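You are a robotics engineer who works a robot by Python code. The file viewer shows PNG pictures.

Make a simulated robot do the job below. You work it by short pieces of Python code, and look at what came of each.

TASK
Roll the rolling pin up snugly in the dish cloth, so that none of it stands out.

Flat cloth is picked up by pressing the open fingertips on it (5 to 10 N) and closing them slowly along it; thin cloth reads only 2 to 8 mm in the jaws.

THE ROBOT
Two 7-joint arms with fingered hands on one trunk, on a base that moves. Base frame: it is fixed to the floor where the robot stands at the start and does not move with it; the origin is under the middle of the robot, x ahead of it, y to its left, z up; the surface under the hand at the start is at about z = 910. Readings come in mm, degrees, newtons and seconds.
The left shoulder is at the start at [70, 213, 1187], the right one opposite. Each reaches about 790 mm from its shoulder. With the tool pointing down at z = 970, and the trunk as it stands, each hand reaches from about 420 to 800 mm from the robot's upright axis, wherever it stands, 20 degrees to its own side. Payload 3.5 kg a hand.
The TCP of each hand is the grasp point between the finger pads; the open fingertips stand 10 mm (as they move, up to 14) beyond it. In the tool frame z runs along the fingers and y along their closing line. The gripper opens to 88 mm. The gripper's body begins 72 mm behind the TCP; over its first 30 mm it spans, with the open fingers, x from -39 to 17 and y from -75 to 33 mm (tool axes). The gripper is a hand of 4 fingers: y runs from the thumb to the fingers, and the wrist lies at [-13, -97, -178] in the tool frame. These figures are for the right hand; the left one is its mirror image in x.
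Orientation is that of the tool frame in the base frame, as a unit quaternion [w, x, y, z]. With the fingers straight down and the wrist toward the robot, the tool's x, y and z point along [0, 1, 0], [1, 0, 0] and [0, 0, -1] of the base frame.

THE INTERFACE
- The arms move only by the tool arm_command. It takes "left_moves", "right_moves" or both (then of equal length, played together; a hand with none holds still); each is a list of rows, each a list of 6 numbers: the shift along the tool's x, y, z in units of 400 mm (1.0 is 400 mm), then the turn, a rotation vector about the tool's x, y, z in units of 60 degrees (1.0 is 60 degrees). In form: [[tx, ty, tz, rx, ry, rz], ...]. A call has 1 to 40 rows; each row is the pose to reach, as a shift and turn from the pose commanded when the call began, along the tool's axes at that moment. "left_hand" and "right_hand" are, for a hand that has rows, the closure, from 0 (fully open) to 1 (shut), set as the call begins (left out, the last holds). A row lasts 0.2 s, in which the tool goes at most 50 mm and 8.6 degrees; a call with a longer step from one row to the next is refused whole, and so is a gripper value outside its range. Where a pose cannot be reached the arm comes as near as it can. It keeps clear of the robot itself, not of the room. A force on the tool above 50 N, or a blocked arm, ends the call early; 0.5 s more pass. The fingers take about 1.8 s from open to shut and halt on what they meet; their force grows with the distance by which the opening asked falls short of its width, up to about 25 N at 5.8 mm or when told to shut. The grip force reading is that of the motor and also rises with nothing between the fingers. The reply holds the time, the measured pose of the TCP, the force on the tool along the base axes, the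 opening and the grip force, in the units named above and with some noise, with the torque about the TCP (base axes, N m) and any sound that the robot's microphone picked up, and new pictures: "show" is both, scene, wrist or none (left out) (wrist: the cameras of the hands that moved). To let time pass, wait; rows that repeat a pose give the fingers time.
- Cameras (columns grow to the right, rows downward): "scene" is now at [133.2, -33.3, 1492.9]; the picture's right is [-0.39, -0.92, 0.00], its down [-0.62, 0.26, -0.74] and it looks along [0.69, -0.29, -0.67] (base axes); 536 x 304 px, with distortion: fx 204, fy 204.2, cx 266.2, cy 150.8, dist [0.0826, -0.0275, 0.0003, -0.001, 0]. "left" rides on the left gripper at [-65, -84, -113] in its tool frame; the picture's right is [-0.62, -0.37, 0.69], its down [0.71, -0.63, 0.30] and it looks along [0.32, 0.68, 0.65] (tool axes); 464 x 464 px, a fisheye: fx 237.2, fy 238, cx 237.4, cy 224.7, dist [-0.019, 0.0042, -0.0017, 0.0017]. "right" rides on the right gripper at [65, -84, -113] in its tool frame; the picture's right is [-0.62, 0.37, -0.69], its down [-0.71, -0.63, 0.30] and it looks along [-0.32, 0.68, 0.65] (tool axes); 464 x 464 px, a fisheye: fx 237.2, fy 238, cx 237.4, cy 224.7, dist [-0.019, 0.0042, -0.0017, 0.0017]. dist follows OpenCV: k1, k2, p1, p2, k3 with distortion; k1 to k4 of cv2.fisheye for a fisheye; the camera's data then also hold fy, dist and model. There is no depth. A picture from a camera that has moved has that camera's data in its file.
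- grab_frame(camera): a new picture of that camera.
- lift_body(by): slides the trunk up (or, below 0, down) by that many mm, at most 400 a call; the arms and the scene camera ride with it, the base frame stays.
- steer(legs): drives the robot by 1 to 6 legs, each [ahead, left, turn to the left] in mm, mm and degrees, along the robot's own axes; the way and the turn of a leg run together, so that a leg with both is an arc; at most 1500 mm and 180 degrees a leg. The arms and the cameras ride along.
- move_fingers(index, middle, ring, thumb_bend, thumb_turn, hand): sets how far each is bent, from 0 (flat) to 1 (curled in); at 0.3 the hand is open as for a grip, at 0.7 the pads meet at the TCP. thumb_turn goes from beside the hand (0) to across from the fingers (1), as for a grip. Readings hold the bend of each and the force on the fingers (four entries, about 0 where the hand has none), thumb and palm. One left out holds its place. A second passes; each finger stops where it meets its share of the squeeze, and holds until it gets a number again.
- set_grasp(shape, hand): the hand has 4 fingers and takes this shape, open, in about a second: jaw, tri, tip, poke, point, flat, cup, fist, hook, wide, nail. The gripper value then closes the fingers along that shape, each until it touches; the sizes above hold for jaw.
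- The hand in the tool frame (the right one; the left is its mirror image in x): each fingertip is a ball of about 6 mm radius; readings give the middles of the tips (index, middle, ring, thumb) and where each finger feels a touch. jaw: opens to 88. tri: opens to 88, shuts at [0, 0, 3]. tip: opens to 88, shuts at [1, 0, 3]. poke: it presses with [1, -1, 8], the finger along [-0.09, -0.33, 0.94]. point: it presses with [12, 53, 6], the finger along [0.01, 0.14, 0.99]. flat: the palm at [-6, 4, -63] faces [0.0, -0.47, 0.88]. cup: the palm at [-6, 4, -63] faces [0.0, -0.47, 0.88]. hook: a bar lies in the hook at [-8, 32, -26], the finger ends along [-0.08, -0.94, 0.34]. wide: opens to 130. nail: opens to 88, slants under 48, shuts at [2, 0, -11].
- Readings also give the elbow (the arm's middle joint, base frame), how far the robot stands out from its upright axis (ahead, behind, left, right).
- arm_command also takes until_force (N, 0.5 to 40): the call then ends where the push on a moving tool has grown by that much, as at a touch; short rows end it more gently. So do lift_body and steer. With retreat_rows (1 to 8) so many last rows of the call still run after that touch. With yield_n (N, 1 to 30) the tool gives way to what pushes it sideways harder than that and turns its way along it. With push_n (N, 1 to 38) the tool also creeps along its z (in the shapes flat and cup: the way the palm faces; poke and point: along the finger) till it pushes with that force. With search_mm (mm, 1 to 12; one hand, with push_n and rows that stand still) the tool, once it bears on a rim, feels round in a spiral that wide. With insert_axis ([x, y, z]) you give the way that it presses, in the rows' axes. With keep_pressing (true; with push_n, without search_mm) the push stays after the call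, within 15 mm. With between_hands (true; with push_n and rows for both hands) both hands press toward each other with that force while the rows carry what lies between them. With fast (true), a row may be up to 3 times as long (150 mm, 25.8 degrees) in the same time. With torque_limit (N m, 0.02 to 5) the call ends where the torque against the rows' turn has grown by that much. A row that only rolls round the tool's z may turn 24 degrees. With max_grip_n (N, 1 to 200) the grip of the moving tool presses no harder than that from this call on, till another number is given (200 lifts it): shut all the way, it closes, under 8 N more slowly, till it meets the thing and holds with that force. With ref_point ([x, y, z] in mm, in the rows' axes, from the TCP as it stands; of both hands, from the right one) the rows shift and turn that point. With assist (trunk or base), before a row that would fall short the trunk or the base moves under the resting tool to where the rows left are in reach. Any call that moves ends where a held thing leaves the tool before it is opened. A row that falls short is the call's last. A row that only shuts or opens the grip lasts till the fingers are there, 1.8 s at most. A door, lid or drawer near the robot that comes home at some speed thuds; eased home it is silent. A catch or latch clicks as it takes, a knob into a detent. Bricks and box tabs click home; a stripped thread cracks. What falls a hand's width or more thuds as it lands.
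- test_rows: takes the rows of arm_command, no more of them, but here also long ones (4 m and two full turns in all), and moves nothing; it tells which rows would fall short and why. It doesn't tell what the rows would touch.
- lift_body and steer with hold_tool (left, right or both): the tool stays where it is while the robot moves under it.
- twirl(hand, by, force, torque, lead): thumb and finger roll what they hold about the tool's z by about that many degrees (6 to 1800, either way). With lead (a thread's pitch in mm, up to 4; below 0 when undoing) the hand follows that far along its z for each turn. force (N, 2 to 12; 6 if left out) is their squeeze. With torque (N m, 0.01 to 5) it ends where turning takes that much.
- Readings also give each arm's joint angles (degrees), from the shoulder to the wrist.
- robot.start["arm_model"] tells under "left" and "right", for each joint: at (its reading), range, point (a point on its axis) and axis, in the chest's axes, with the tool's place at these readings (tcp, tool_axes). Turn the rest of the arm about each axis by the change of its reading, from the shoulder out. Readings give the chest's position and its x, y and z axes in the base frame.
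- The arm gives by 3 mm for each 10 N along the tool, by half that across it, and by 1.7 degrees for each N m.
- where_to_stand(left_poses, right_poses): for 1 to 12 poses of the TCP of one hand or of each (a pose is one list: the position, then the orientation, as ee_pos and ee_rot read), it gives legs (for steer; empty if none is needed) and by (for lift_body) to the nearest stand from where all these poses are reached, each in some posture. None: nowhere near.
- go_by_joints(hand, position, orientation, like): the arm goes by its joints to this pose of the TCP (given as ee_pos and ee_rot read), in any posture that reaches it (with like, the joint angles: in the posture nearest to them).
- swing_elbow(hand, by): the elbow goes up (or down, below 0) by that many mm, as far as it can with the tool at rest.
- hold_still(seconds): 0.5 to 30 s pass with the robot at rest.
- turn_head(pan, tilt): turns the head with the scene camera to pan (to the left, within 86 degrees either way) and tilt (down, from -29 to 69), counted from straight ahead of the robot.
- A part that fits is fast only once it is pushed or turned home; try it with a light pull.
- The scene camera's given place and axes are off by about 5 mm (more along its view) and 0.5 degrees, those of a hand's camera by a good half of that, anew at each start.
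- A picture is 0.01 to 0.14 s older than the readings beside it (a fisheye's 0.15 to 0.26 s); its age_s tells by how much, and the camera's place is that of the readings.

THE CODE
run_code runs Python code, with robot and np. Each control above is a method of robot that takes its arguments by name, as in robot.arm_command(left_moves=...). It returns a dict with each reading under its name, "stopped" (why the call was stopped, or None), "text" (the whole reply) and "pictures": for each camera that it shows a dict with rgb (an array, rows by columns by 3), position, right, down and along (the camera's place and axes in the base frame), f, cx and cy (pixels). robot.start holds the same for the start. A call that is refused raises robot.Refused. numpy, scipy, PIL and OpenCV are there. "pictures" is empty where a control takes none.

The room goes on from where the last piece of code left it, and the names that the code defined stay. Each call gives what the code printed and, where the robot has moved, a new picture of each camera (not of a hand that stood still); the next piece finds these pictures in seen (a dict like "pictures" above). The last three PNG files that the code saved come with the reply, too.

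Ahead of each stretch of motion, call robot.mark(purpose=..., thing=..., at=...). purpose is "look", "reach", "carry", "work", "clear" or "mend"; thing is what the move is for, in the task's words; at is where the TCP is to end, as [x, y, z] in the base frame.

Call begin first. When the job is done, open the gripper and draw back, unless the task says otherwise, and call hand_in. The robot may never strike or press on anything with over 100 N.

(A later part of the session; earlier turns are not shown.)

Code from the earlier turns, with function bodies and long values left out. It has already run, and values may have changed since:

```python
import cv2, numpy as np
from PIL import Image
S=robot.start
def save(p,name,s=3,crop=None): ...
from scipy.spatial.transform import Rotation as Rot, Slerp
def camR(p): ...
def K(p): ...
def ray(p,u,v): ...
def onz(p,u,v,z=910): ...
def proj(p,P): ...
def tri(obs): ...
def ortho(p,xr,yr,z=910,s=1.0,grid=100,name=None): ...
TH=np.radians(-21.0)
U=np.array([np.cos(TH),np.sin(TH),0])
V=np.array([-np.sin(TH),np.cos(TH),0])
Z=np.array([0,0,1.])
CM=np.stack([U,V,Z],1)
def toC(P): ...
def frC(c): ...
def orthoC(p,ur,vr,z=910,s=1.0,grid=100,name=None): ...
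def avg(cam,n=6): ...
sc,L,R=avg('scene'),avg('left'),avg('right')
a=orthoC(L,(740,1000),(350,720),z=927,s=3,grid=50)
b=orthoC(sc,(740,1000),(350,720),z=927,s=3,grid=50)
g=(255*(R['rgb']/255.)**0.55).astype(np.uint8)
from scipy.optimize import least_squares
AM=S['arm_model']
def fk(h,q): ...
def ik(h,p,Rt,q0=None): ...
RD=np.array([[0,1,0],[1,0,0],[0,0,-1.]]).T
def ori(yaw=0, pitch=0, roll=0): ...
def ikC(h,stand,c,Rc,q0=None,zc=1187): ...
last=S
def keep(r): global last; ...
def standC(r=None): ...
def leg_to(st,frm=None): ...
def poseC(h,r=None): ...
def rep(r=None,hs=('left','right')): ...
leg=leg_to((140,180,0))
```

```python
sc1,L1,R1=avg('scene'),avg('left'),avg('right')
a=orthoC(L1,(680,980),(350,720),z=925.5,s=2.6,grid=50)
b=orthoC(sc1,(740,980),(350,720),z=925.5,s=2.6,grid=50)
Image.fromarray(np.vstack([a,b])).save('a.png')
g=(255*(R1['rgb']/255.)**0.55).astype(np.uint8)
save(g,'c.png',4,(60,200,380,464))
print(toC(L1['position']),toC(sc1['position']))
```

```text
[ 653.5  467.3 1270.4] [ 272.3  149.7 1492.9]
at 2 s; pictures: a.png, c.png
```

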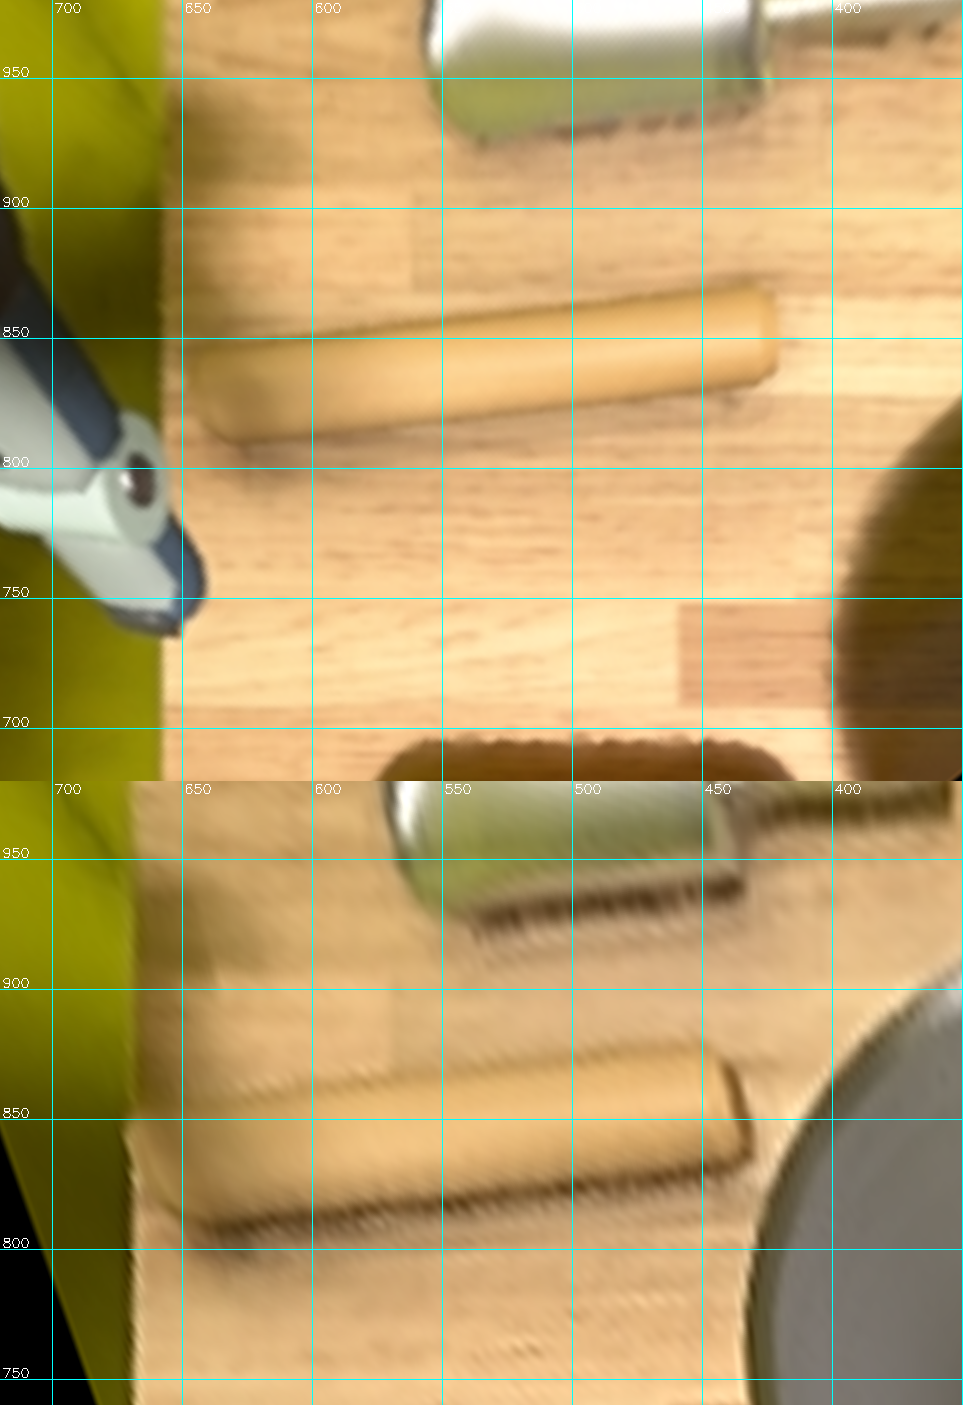

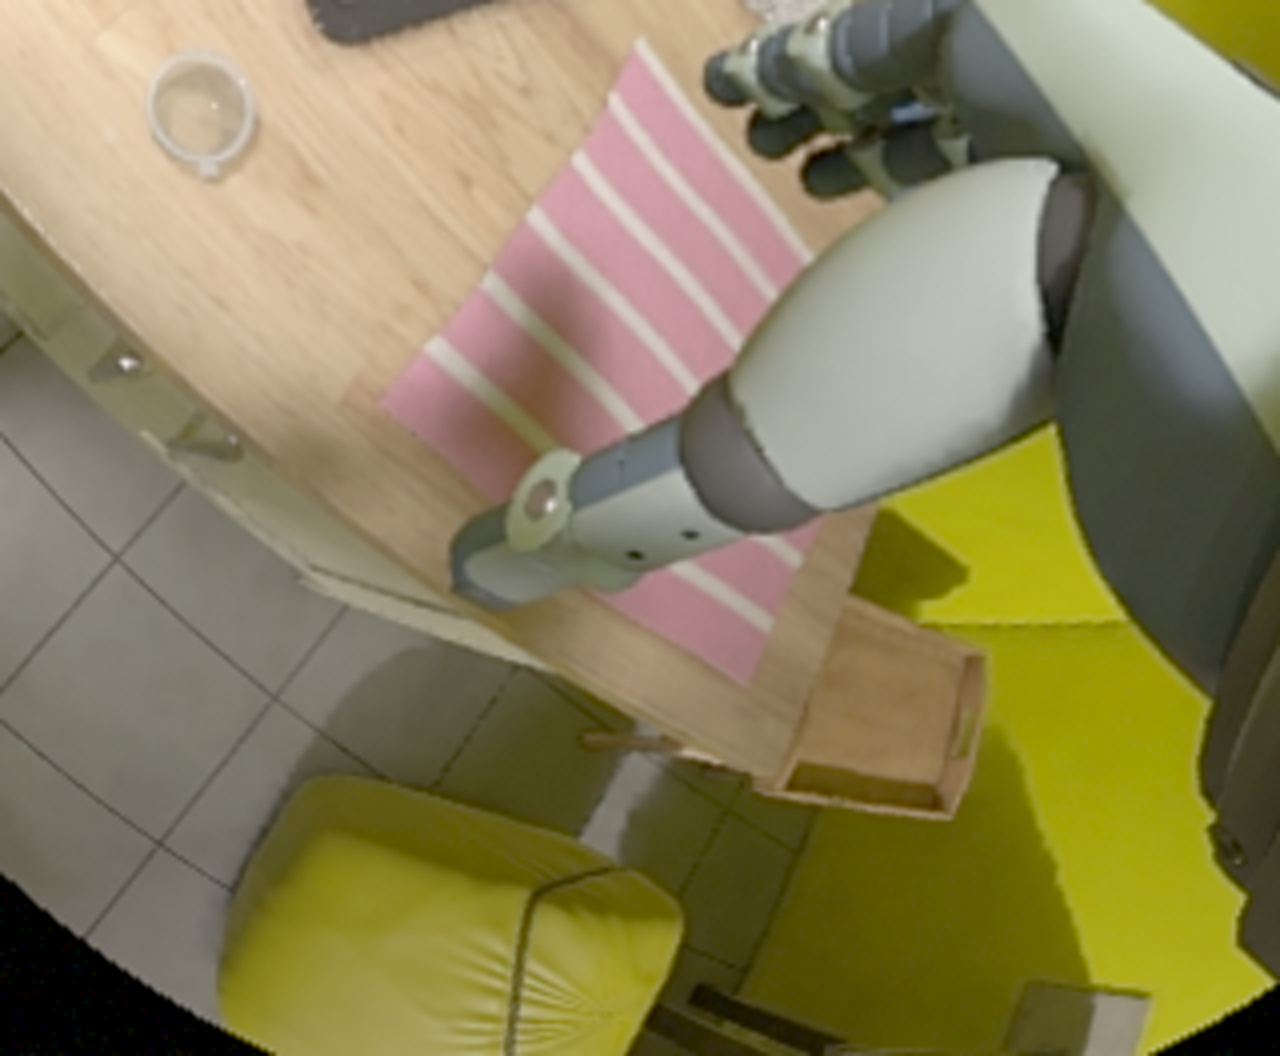

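```python
print('yellow',toC(tri([(R,400/4,200+835/4),(R1,60+335/4,200+778/4)])[0]),toC(tri([(R,585/4,200+1022/4),(R1,60+535/4,200+895/4)])[0]))
for px in [(335,778),(295,790),(235,900),(218,980)]: print([toC(onz(R1,60+px[0]/4,200+px[1]/4,z)) for z in (0,200,400)])
def path(h,way,step=40,astep=7,start=None,n=None,smooth=True):
    """way: list of (pos,R) in counter frame -> list of poses"""
    p0,R0=start if start is not None else poseC(h)
    P=[np.array(p0,float)]+[np.array(w[0],float) for w in way]; Rs=Rot.from_matrix([R0]+[w[1] for w in way])
    d=[max(np.linalg.norm(P[i+1]-P[i])/step,np.degrees((Rs[i+1]*Rs[i].inv()).magnitude())/astep,1e-3) for i in range(len(P)-1)]
    s=np.r_[0,np.cumsum(d)]
    if n is None: n=int(np.ceil(s[-1]*(1.25 if smooth else 1)))+(1 if smooth else 0)
    t=np.linspace(0,1,n+1)[1:]
    if smooth: t=0.6*t+0.4*(3*t*t-2*t**3)
    t=np.clip(t*s[-1],0,s[-1])
    from scipy.interpolate import PchipInterpolator
    pos=PchipInterpolator(s,np.array(P))(t) if len(P)>2 else np.array([P[0]+(P[1]-P[0])*x/s[-1] for x in t])
    return list(zip(pos,Slerp(s,Rs)(t).as_matrix()))
def rows(h,poses,start=None):
    p0,R0=start if start is not None else poseC(h)
    return [np.r_[R0.T@(np.array(p)-p0)/400,np.degrees(Rot.from_matrix(R0.T@Rm).as_rotvec())/60].tolist() for p,Rm in poses]
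Rg=ori(6.5)
ps=path('left',[((832,531,1020),Rg),((839.5,531,960),Rg),((839.5,531,926),Rg)])
print(len(ps)); print(robot.test_rows(left_moves=rows('left',ps))['text'])
robot.mark(purpose='reach',thing='rolling pin',at=frC((839.5,531,926)).tolist())
r=keep(robot.arm_command(left_moves=rows('left',ps),left_hand=0.2)); rep(hs=['left'])
```

```text
yellow [ 295.8 -694.4  439.5] [  260.1 -1098.7   302.6]
[array([ 268.5, -921.3,    0. ]), array([ 284.9, -817.4,  200. ]), array([ 301.4, -713.5,  400. ])]
[array([ 220., -876.,    0.]), array([ 243.7, -778.8,  200. ]), array([ 267.4, -681.6,  400. ])]
[array([   9.6, -882.3,    0. ]), array([  64.6, -784.2,  200. ]), array([ 119.6, -686.1,  400. ])]
[array([-133.4, -922.7,    0. ]), array([ -57.1, -818.5,  200. ]), array([  19.2, -714.4,  400. ])]
10
every row is in reach
left fingertips at the last pose, as now bent (base frame): [[1019.0, 179.0, 925.0], [1023.0, 192.0, 924.0], [1026.0, 205.0, 927.0], [924.0, 208.0, 926.0]]
t 5.4 stopped None stand [140.5 185.7   0.4] chest z 1186.0
left pos [836.8 532.  927.4] ypr [ 6.6 -0.2 -0. ] F [ 0.8  0.4 -0.7] T [0.0, 0.04, 0.01] open 72.1 grip 0.0 ff [0.0, 0.0, 0.0, 0.0, 0.0, 0.1] elbow [ 474.6  520.5 1228.8]
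at 5 s; pictures: scene, left
```

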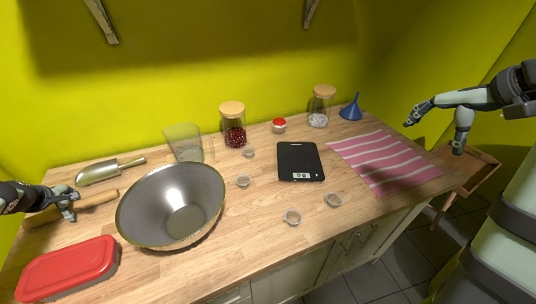

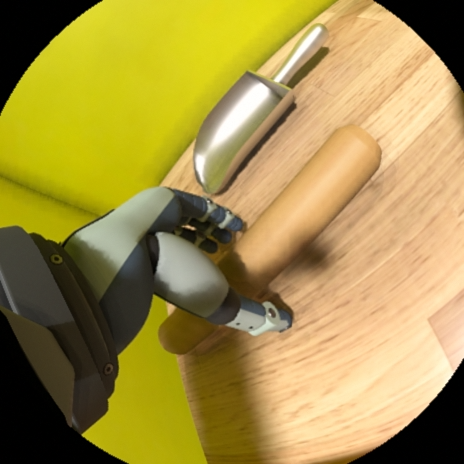

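```python
L2=avg('left',4)
im=orthoC(L2,(740,940),(380,700),z=926.5,s=3.5,grid=50,name='a.png')
print(toC(L2['position']), last['left_fingertips'])
save(L2,'b.png',2)
r=robot.grab_frame(camera='left'); print(r['text'][:1500])
```

```text
[ 760.2  458.9 1040.2] [[-4.8, 41.6, 4.4], [8.9, 41.5, 3.2], [22.9, 42.3, -1.1], [0.3, -42.9, 3.1]]
taken
at 5 s; pictures: a.png, b.png
```

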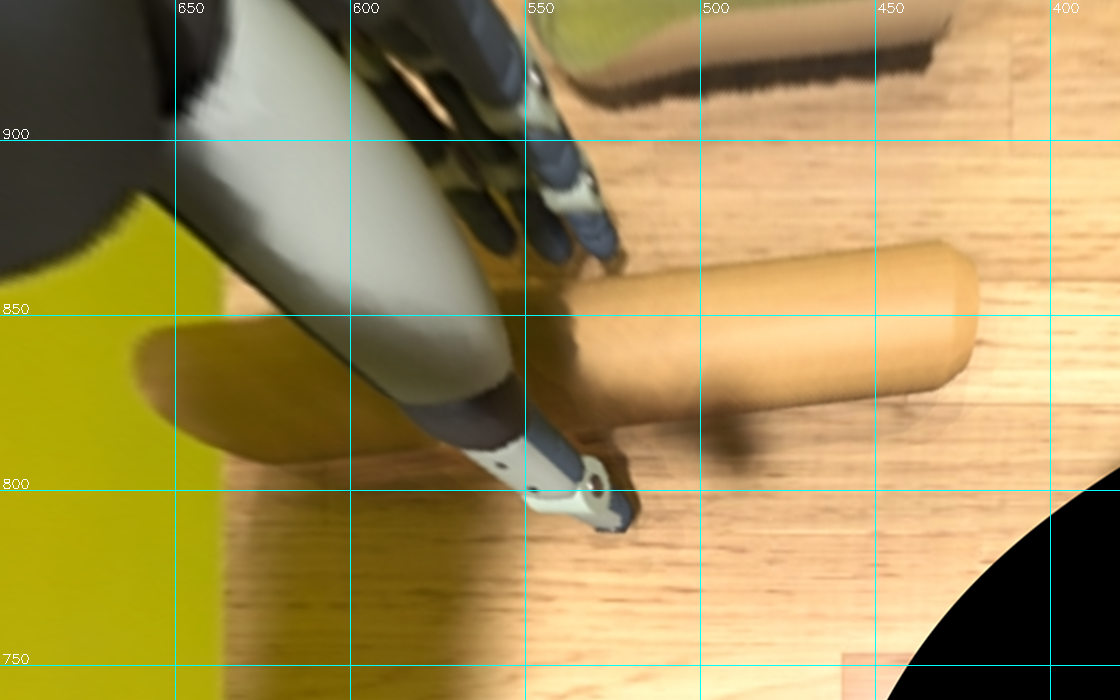

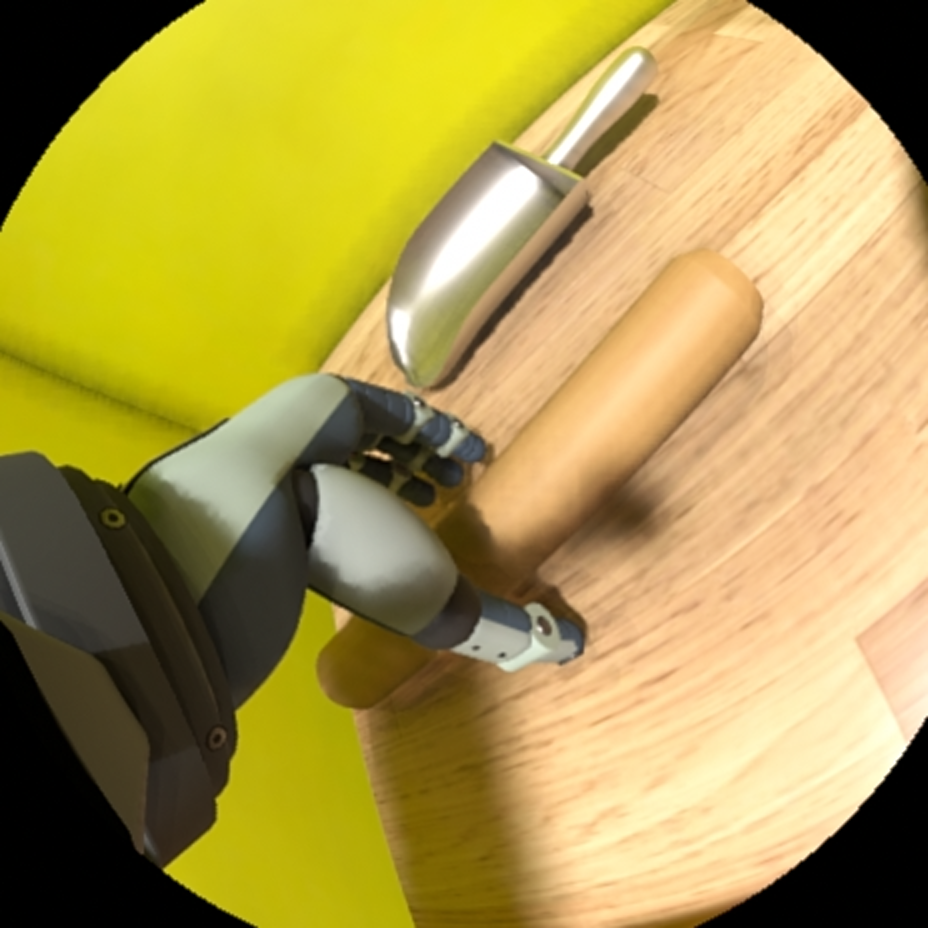

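```python
p,Rm=poseC('left'); tgt=p+[2,0,-1]
r=keep(robot.arm_command(left_moves=rows('left',[(tgt,Rm)]*7),left_hand=1.0,max_grip_n=15)); rep(hs=['left']); print(r['left_fingertips'])
```

```text
t 7.3 stopped None stand [140.5 185.7   0.4] chest z 1186.0
left pos [839.8 531.5 926.4] ypr [ 6.6 -0.2 -0.1] F [ 0.6 -0.3  1.1] T [0.03, 0.01, -0.05] open 30.6 grip 0.1 ff [0.0, 1.1, 1.0, 0.0, 1.7, 0.0] elbow [ 477.2  516.6 1225.1]
[[-5.1, 19.9, 3.2], [9.1, 17.5, 4.5], [23.9, 18.5, 0.8], [0.3, -25.6, 2.4]]
at 7 s; pictures: scene, left
```

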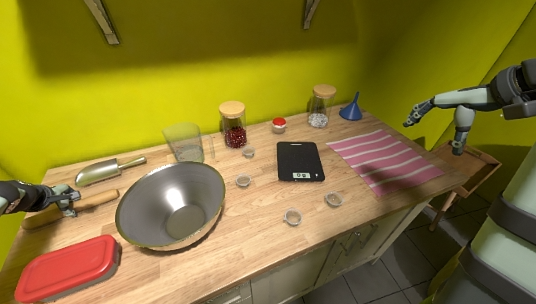

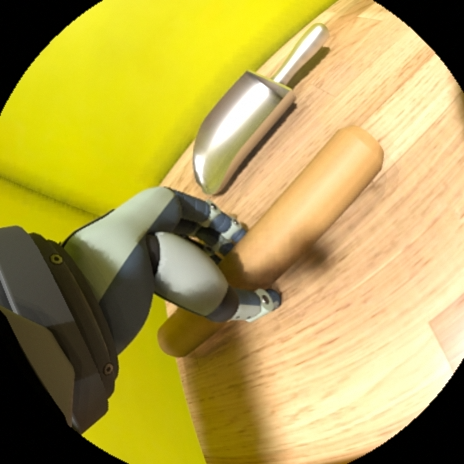

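```python
print(last['text'])
r=keep(robot.hold_still(seconds=0.5)); rep(hs=['left']); print(r['left_fingertips'], r['left_bend'])
```

```text
time_s: 7.3
left_ee_pos: [974.5, 195.2, 926.4]
left_ee_rot: [-0.001, 0.79, 0.613, -0.002]
left_force: [0.4, -0.5, 1.1]
left_mean force: [-0.11, -0.07, -0.04]
left_ft_torque: [0.03, 0.0, -0.05]
left_opening: 30.6
left_grasp_force: 0.1
left_shape: jaw
left_bend: [0.57, 0.58, 0.59, 0.54, 1.0]
left_finger forces: [0.0, 1.1, 1.0, 0.0, 1.7, 0.0]
left_fingertips: [[-5.1, 19.9, 3.2], [9.1, 17.5, 4.5], [23.9, 18.5, 0.8], [0.3, -25.6, 2.4]]
left_touch: [-, [7.8, 13.6, 3.2], [23.0, 12.9, 0.1], [0.4, -20.6, 0.2]]
left_joint angles: [103.1, 27.2, 36.9, 48.5, 27.6, -14.1, -42.2]
left_elbow: [630.6, 311.3, 1225.1]
right_ee_pos: [326.4, -436.3, 1231.2]
right_ee_rot: [0.0, 0.824, 0.567, -0.001]
right_force: [-0.2, -0.5, 0.3]
right_mean force: [0.22, -0.03, -0.12]
right_ft_torque: [0.0, -0.01, 0.0]
right_opening: 87.9
right_grasp_force: 0.0
right_shape: jaw
right_bend: [0.3, 0.3, 0.3, 0.3, 0.97]
right_finger forces: [0.1, 0.1, 0.0, 0.0, 0.1, 0.0]
right_fingertips: [[5.0, 49.2, 2.1], [-8.4, 49.9, 2.7], [-24.0, 50.8, 0.7], [0.2, -50.3, 1.3]]
right_joint angles: [166.1, 1.7, -85.0, 104.8, -72.2, -35.9, -20.6]
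right_elbow: [238.5, -164.3, 1472.0]
left joints allow a turn about the tool's z of: [30.0, -40.0]
trunk travel left (down, up): [-750.0, 90.0]
robot x, y, heading: [197.7, 123.0, -20.6]
stands out: [751.0, 265.0, 405.0, 532.0]
chest position: [198.0, 118.3, 1186.0]
chest axes: [[0.9347, -0.3555, -0.0031], [0.3555, 0.9347, 0.0001], [0.0029, -0.0012, 1.0]]
head pan, tilt: [-22.8, 41.8]
t 7.8 stopped None stand [140.5 185.7   0.4] chest z 1186.0
left pos [839.6 531.5 926. ] ypr [ 6.6 -0.3 -0. ] F [-0.3  0.2  0.8] T [-0.02, -0.01, -0.01] open 27.8 grip 15.0 ff [4.7, 2.9, 1.0, 0.0, 8.3, 0.0] elbow [ 477.2  516.6 1225.1]
[[-5.1, 16.9, 4.2], [9.2, 18.6, 3.0], [22.6, 18.2, 0.0], [0.2, -25.1, 1.8]] [0.59, 0.6, 0.59, 0.55, 1.0]
at 8 s; pictures: scene
```

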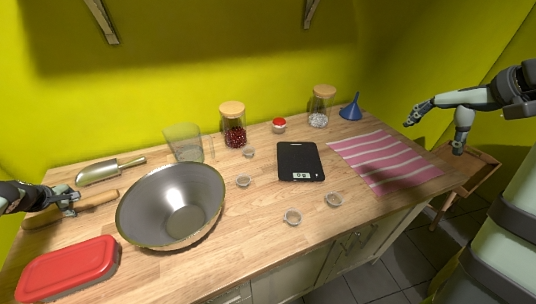

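```python
p,Rm=poseC('left')
ps=path('left',[(p+[0,0,40],Rm),((820,528,1040),ori(5)),((760,470,1105),ori(2)),((680,350,1115),ori(0))],step=36)
print(len(ps),robot.test_rows(left_moves=rows('left',ps))['text'])
robot.mark(purpose='carry',thing='rolling pin',at=frC((680,350,1115)).tolist())
r=keep(robot.arm_command(left_moves=rows('left',ps))); rep(hs=['left']); print(r['left_fingertips'])
def gam(p,g=0.55):
    q=dict(p); q['rgb']=(255*(p['rgb']/255.)**g).astype(np.uint8); return q
a=orthoC(gam(R),(-300,600),(-1500,-500),z=0,s=0.7,grid=100)
b=orthoC(gam(R1),(-300,600),(-1500,-500),z=0,s=0.7,grid=100)
Image.fromarray(np.hstack([a,b])).save('a.png')
```

```text
14 every row is in reach
left fingertips at the last pose, as now bent (base frame): [[773.0, 72.0, 1110.0], [779.0, 85.0, 1111.0], [784.0, 98.0, 1114.0], [735.0, 92.0, 1112.0]]
t 10.6 stopped stopped in row 12 (left hand): the held thing left the tool; the commanded pose is now the measured one stand [140.5 185.7   0.4] chest z 1188.8
left pos [ 725.1  426.8 1111.6] ypr [1.5 0.6 0.3] F [0.5 0.3 0.4] T [0.02, -0.02, -0.01] open 0.0 grip 1.6 ff [0.1, 0.1, 0.0, 0.0, 0.0, 0.0] elbow [ 387.   548.6 1368.6]
heard: thud
[[-5.0, 3.8, 3.4], [9.9, 2.8, 2.4], [23.2, 9.2, -0.1], [0.1, -7.5, 2.5]]
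at 11 s; pictures: scene, left, a.png
```

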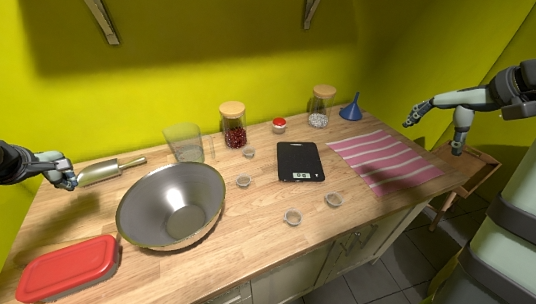

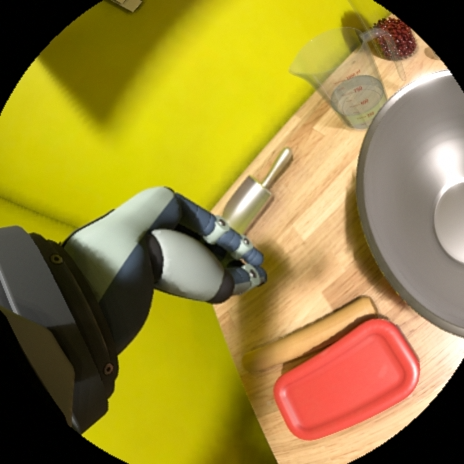

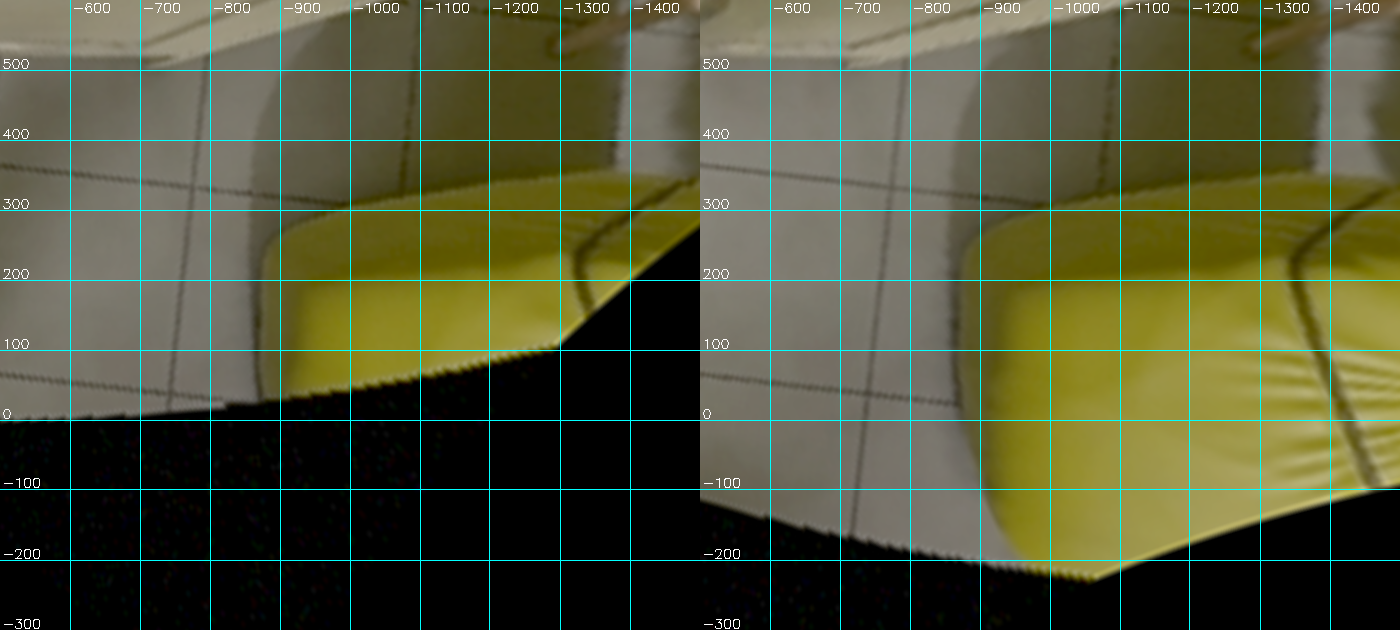

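```python
sc3,L3=avg('scene'),avg('left')
a=orthoC(L3,(540,900),(330,720),z=927,s=2.4,grid=50)
b=orthoC(L1,(540,900),(330,720),z=927,s=2.4,grid=50)
Image.fromarray(np.hstack([a,b])).save('a.png')
save(np.vstack([sc1['rgb'][140:304,0:200],sc3['rgb'][140:304,0:200]]),'b.png',4)
save(L3,'c.png',4,(200,220,464,464))
print(toC(L3['position']))
```

```text
[ 640.9  359.2 1223.1]
at 11 s; pictures: a.png, b.png, c.png
```

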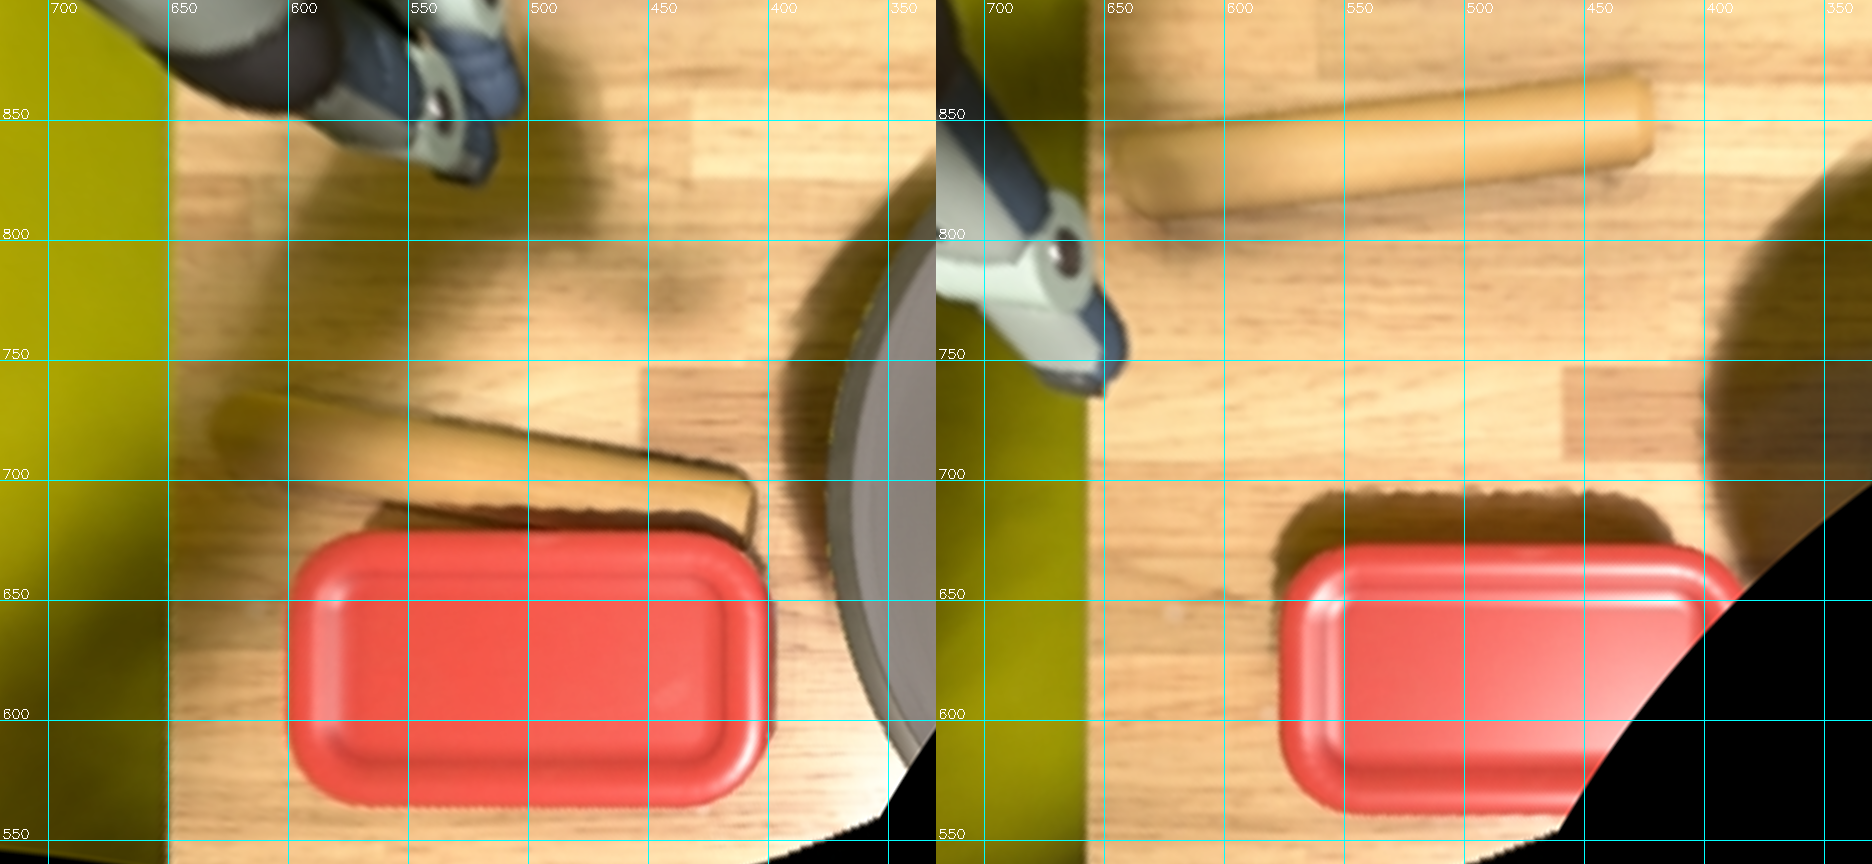

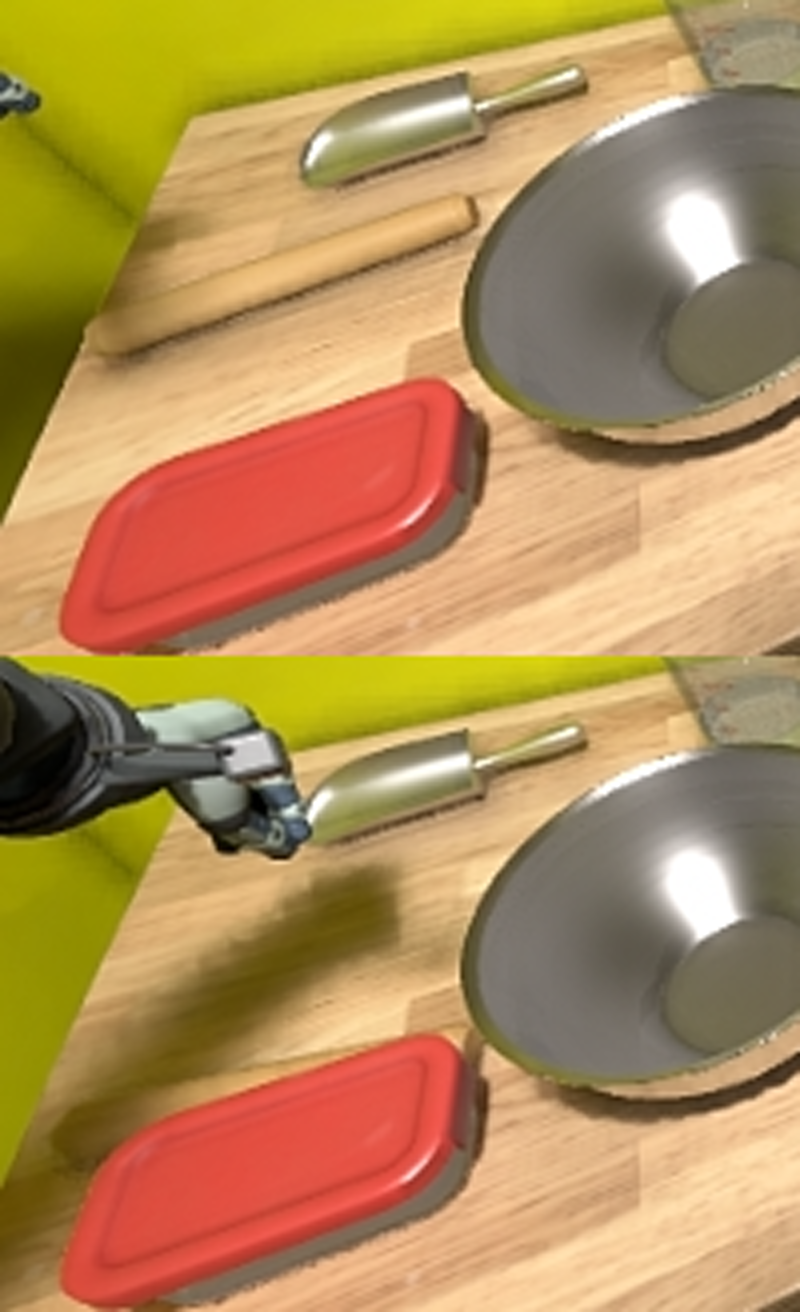

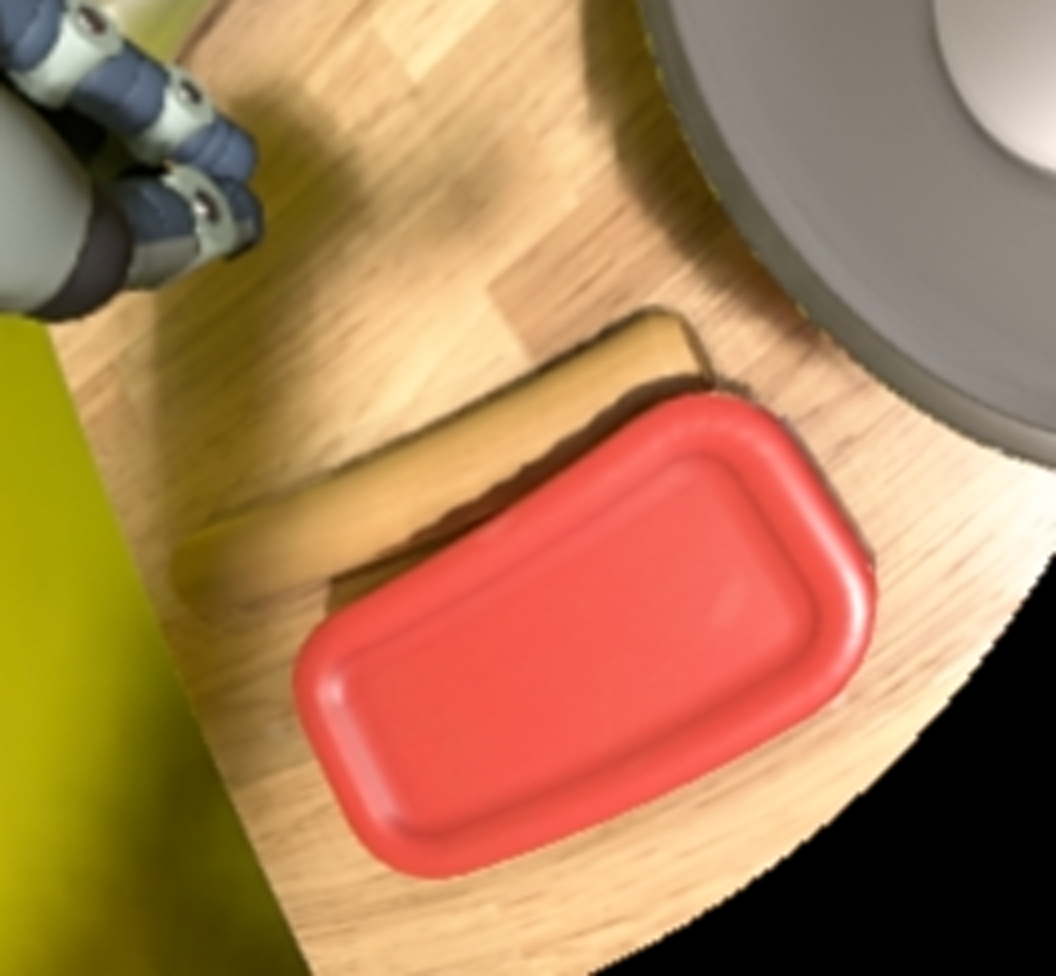

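```python
Rg=ori(-10)
ps=path('left',[((732,552,1020),Rg)],n=9)
robot.mark(purpose='mend',thing='rolling pin',at=frC((732,552,921)).tolist())
r=keep(robot.arm_command(left_moves=rows('left',ps),left_hand=0.0)); rep(hs=['left']); print(r['left_fingertips'])
L4=avg('left',4)
a=orthoC(L4,(620,820),(380,680),z=927,s=4,grid=20)
b=orthoC(L4,(620,820),(380,680),z=960,s=4,grid=20)
Image.fromarray(a).save('a.png');Image.fromarray(b).save('b.png')
print(toC(L4['position']))
```

```text
t 14.0 stopped None stand [140.5 185.7   0.4] chest z 1187.4
left pos [ 732.1  549.6 1019.7] ypr [-10.2   0.2   0. ] F [ 0.3 -0.5 -0.5] T [0.02, -0.0, 0.0] open 81.3 grip 0.0 ff [0.0, 0.0, 0.0, 0.0, 0.0, 0.0] elbow [ 371.4  616.6 1301.9]
[[-5.2, 48.9, 1.6], [8.9, 50.2, 2.7], [23.6, 50.6, 0.4], [0.3, -49.9, 1.3]]
[ 638.  504. 1133.]
at 16 s; pictures: scene, left, a.png, b.png
```

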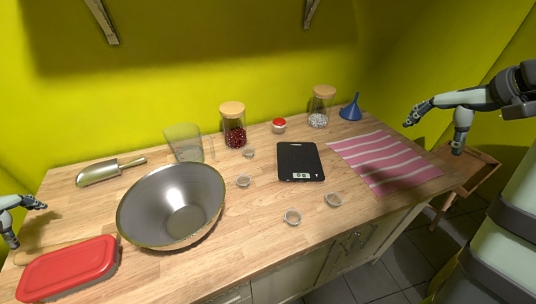

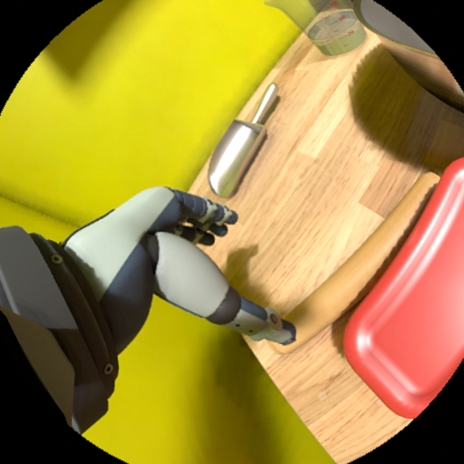

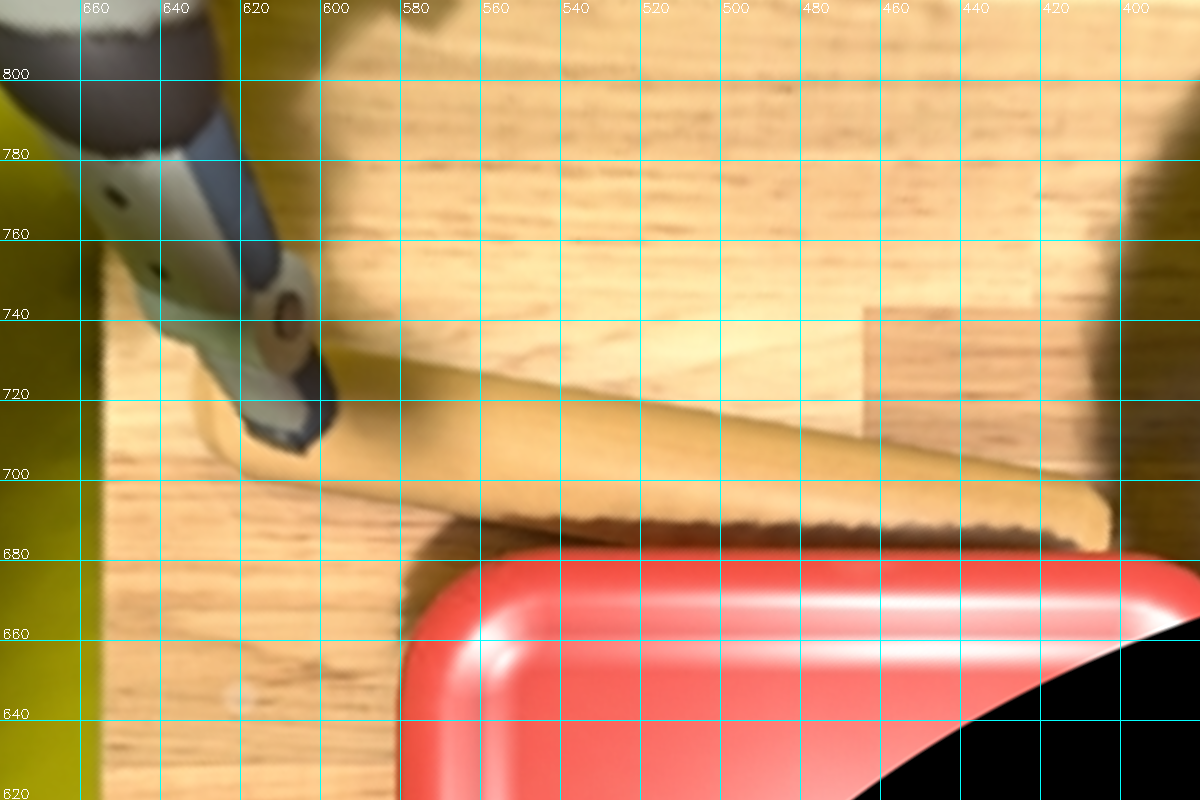

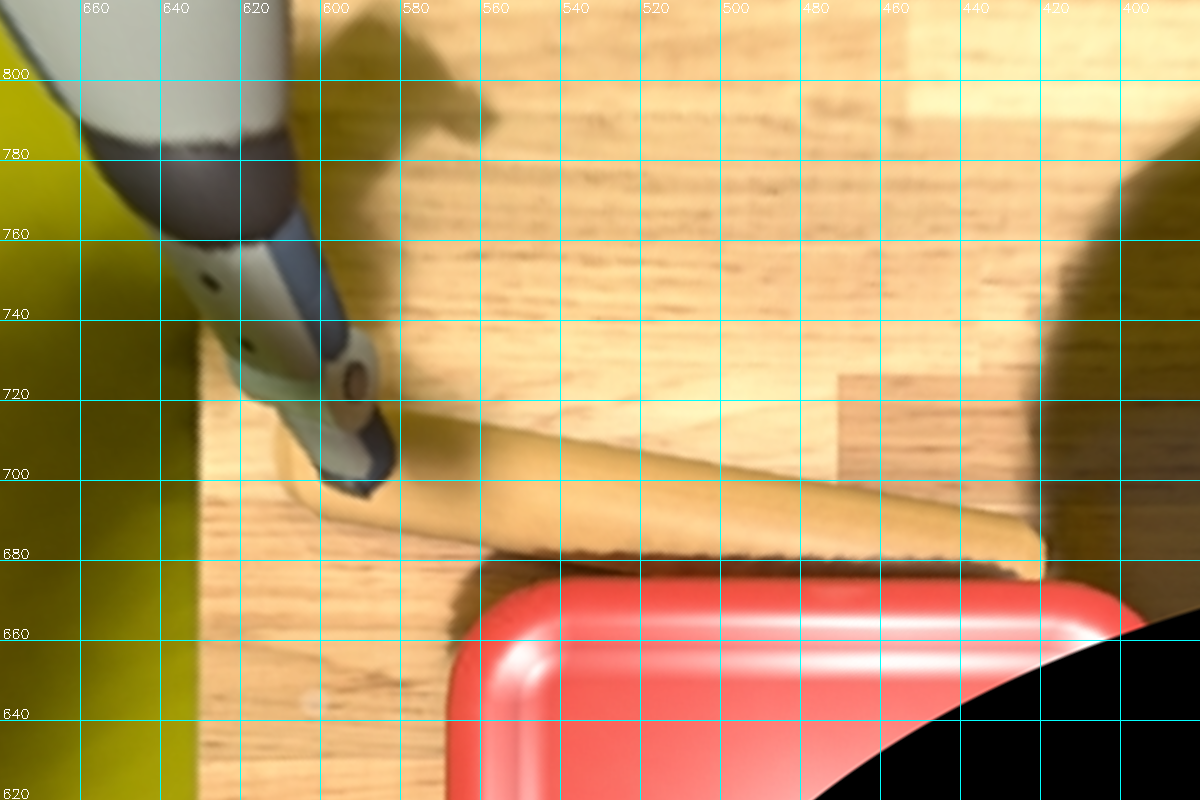

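```python
ps=path('left',[((733,561,975),Rg),((733,561,930),Rg)],step=25)
r=keep(robot.arm_command(left_moves=rows('left',ps))); rep(hs=['left'])
if abs(np.array(r['left_force'])).max()<3:
    ps=path('left',[((734,560,912),Rg)],n=6,smooth=False)
    r=keep(robot.arm_command(left_moves=rows('left',ps),until_force=3)); rep(hs=['left'])
print(r['left_fingertips'],r.get('left_touch'))
```

```text
t 19.2 stopped None stand [140.5 185.7   0.4] chest z 1187.3
left pos [733.4 561.6 930.5] ypr [-9.8 -0.  -0.3] F [-0.3  0.3  1.1] T [0.01, -0.01, 0.01] open 81.3 grip 0.0 ff [0.0, 0.1, 0.0, 0.0, 0.5, 0.0] elbow [ 389.   618.7 1258.6]
t 21.0 stopped stopped in row 6 (left hand): the force on the tool changed by as much as was asked; the commanded pose now lies on the row's line, as far along as the tool got stand [140.5 185.7   0.4] chest z 1187.2
left pos [733.9 560.8 920.2] ypr [-10.2  -0.1  -0.1] F [ 0.2  0.1 -0.1] T [-0.04, 0.01, 0.01] open 81.4 grip 0.1 ff [0.1, 0.3, 0.0, 0.0, 0.0, 0.0] elbow [ 390.9  617.5 1256. ]
[[-5.2, 48.9, 1.6], [11.5, 49.7, 2.4], [23.6, 50.6, 0.4], [-0.5, -50.2, 0.8]] None
at 21 s; pictures: scene, left
```

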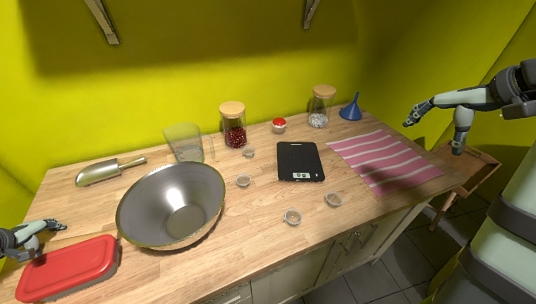

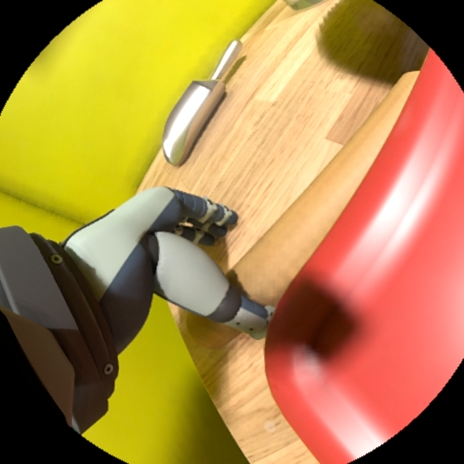

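```python
Rg=ori(-11)
ps=path('left',[((739,545,922),Rg),((748,508,922),Rg)],step=10)
robot.mark(purpose='mend',thing='rolling pin',at=frC((748,508,922)).tolist())
r=keep(robot.arm_command(left_moves=rows('left',ps))); rep(hs=['left']); print(r['left_fingertips'])
L5=avg('left',3)
orthoC(L5,(640,840),(360,680),z=928,s=4,grid=20,name='a.png'); print(toC(L5['position']))
```

```text
t 23.9 stopped None stand [140.5 185.7   0.4] chest z 1187.3
left pos [747.5 507.6 921.8] ypr [-10.7  -0.2   0.4] F [ 0.3  0.6 -0.9] T [-0.02, 0.02, -0.01] open 84.4 grip 0.0 ff [0.1, 0.0, 0.0, 0.1, 0.1, 0.0] elbow [ 416.5  592.5 1259.4]
[[-5.2, 48.9, 1.6], [11.5, 49.7, 2.4], [23.6, 50.6, 0.4], [-0.1, -52.4, 0.9]]
[ 652.8  461.3 1033.8]
at 24 s; pictures: scene, left, a.png
```

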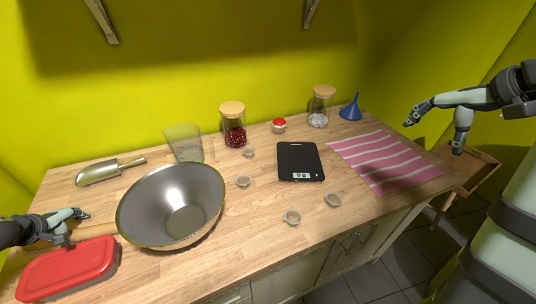

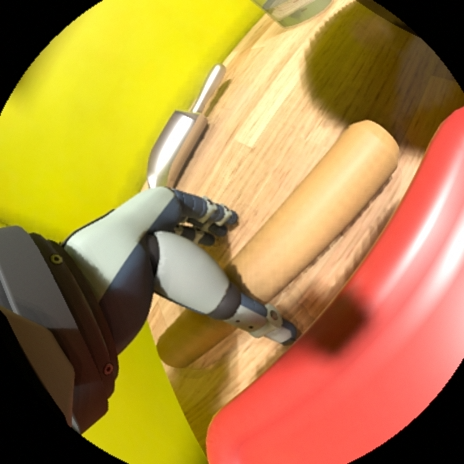

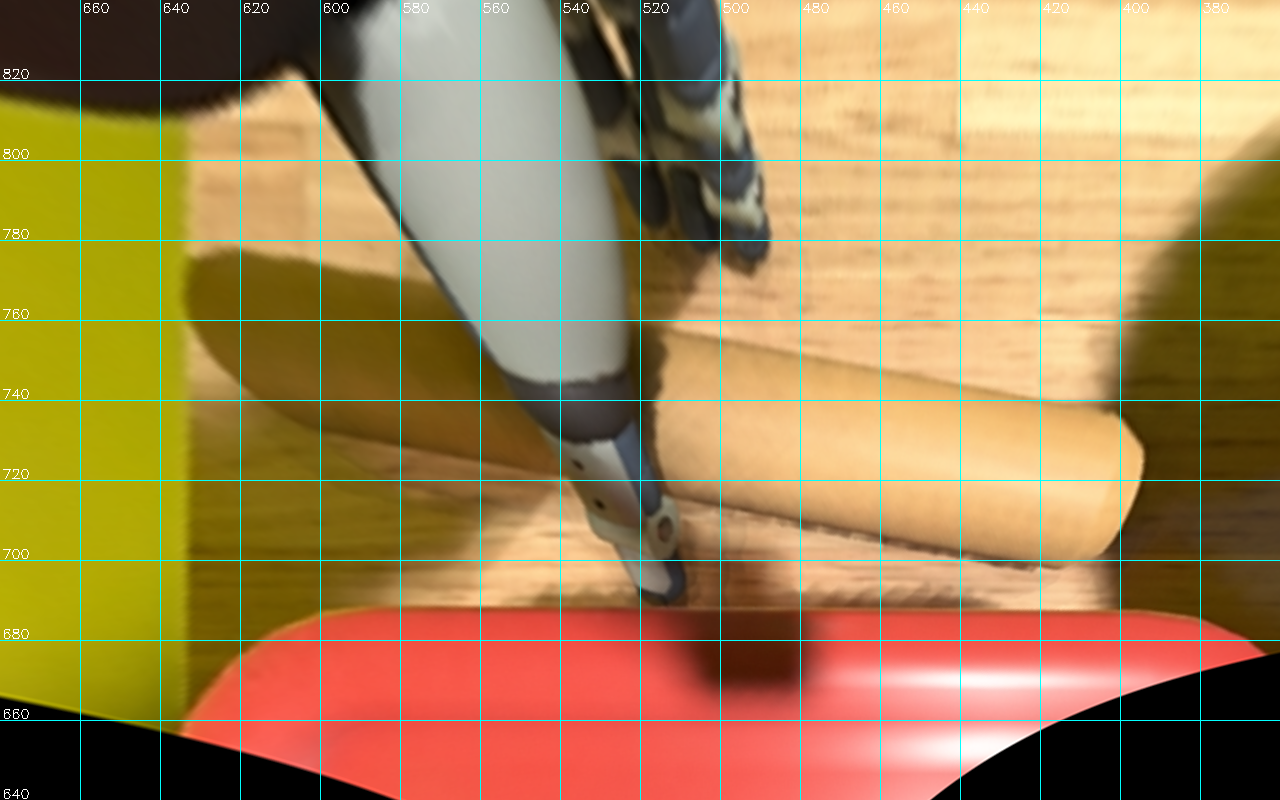

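```python
Rg=ori(-10)
ps=path('left',[((737.5,508.5,921.8),Rg)],n=4)+[((737.5,508.5,921.8),Rg)]*7
r=keep(robot.arm_command(left_moves=rows('left',ps),left_hand=1.0,max_grip_n=25)); rep(hs=['left'])
print([l for l in r['text'].split('\n') if l.startswith('left')])
L6=avg('left',3); save(L6,'a.png',4,(120,150,340,370))
```

```text
t 26.7 stopped None stand [140.5 185.7   0.4] chest z 1187.3
left pos [738.6 509.1 921.6] ypr [-10.2   0.2  -0.3] F [ 0.  -0.4 -0.7] T [-0.0, 0.01, -0.03] open 26.3 grip 22.9 ff [0.2, 1.2, 0.9, 0.0, 2.0, 0.0] elbow [ 407.9  598.8 1262.7]
['left_ee_pos: [872.0, 210.6, 921.6]', 'left_ee_rot: [0.003, 0.871, 0.491, -0.001]', 'left_force: [-0.1, -0.4, -0.7]', 'left_mean force: [-0.17, -0.28, 0.15]', 'left_ft_torque: [0.0, 0.01, -0.03]', 'left_opening: 26.3', 'left_grasp_force: 22.9', 'left_shape: jaw', 'left_bend: [0.61, 0.62, 0.62, 0.54, 1.0]', 'left_finger forces: [0.2, 1.2, 0.9, 0.0, 2.0, 0.0]', 'left_fingertips: [[-5.0, 15.2, 4.3], [8.6, 13.2, 4.2], [22.9, 15.7, 0.6], [-0.2, -27.2, 3.4]]', 'left_touch: [-, [8.7, 9.5, 2.0], [23.5, 9.9, -1.1], [0.5, -23.1, -0.9]]', 'left_joint angles: [116.8, 47.1, 35.3, 86.6, 23.5, -1.1, -57.5]', 'left_elbow: [595.4, 412.8, 1262.7]', "left joints allow a turn about the tool's z of: [80.0, -100.0]"]
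at 27 s; pictures: scene, left, a.png
```

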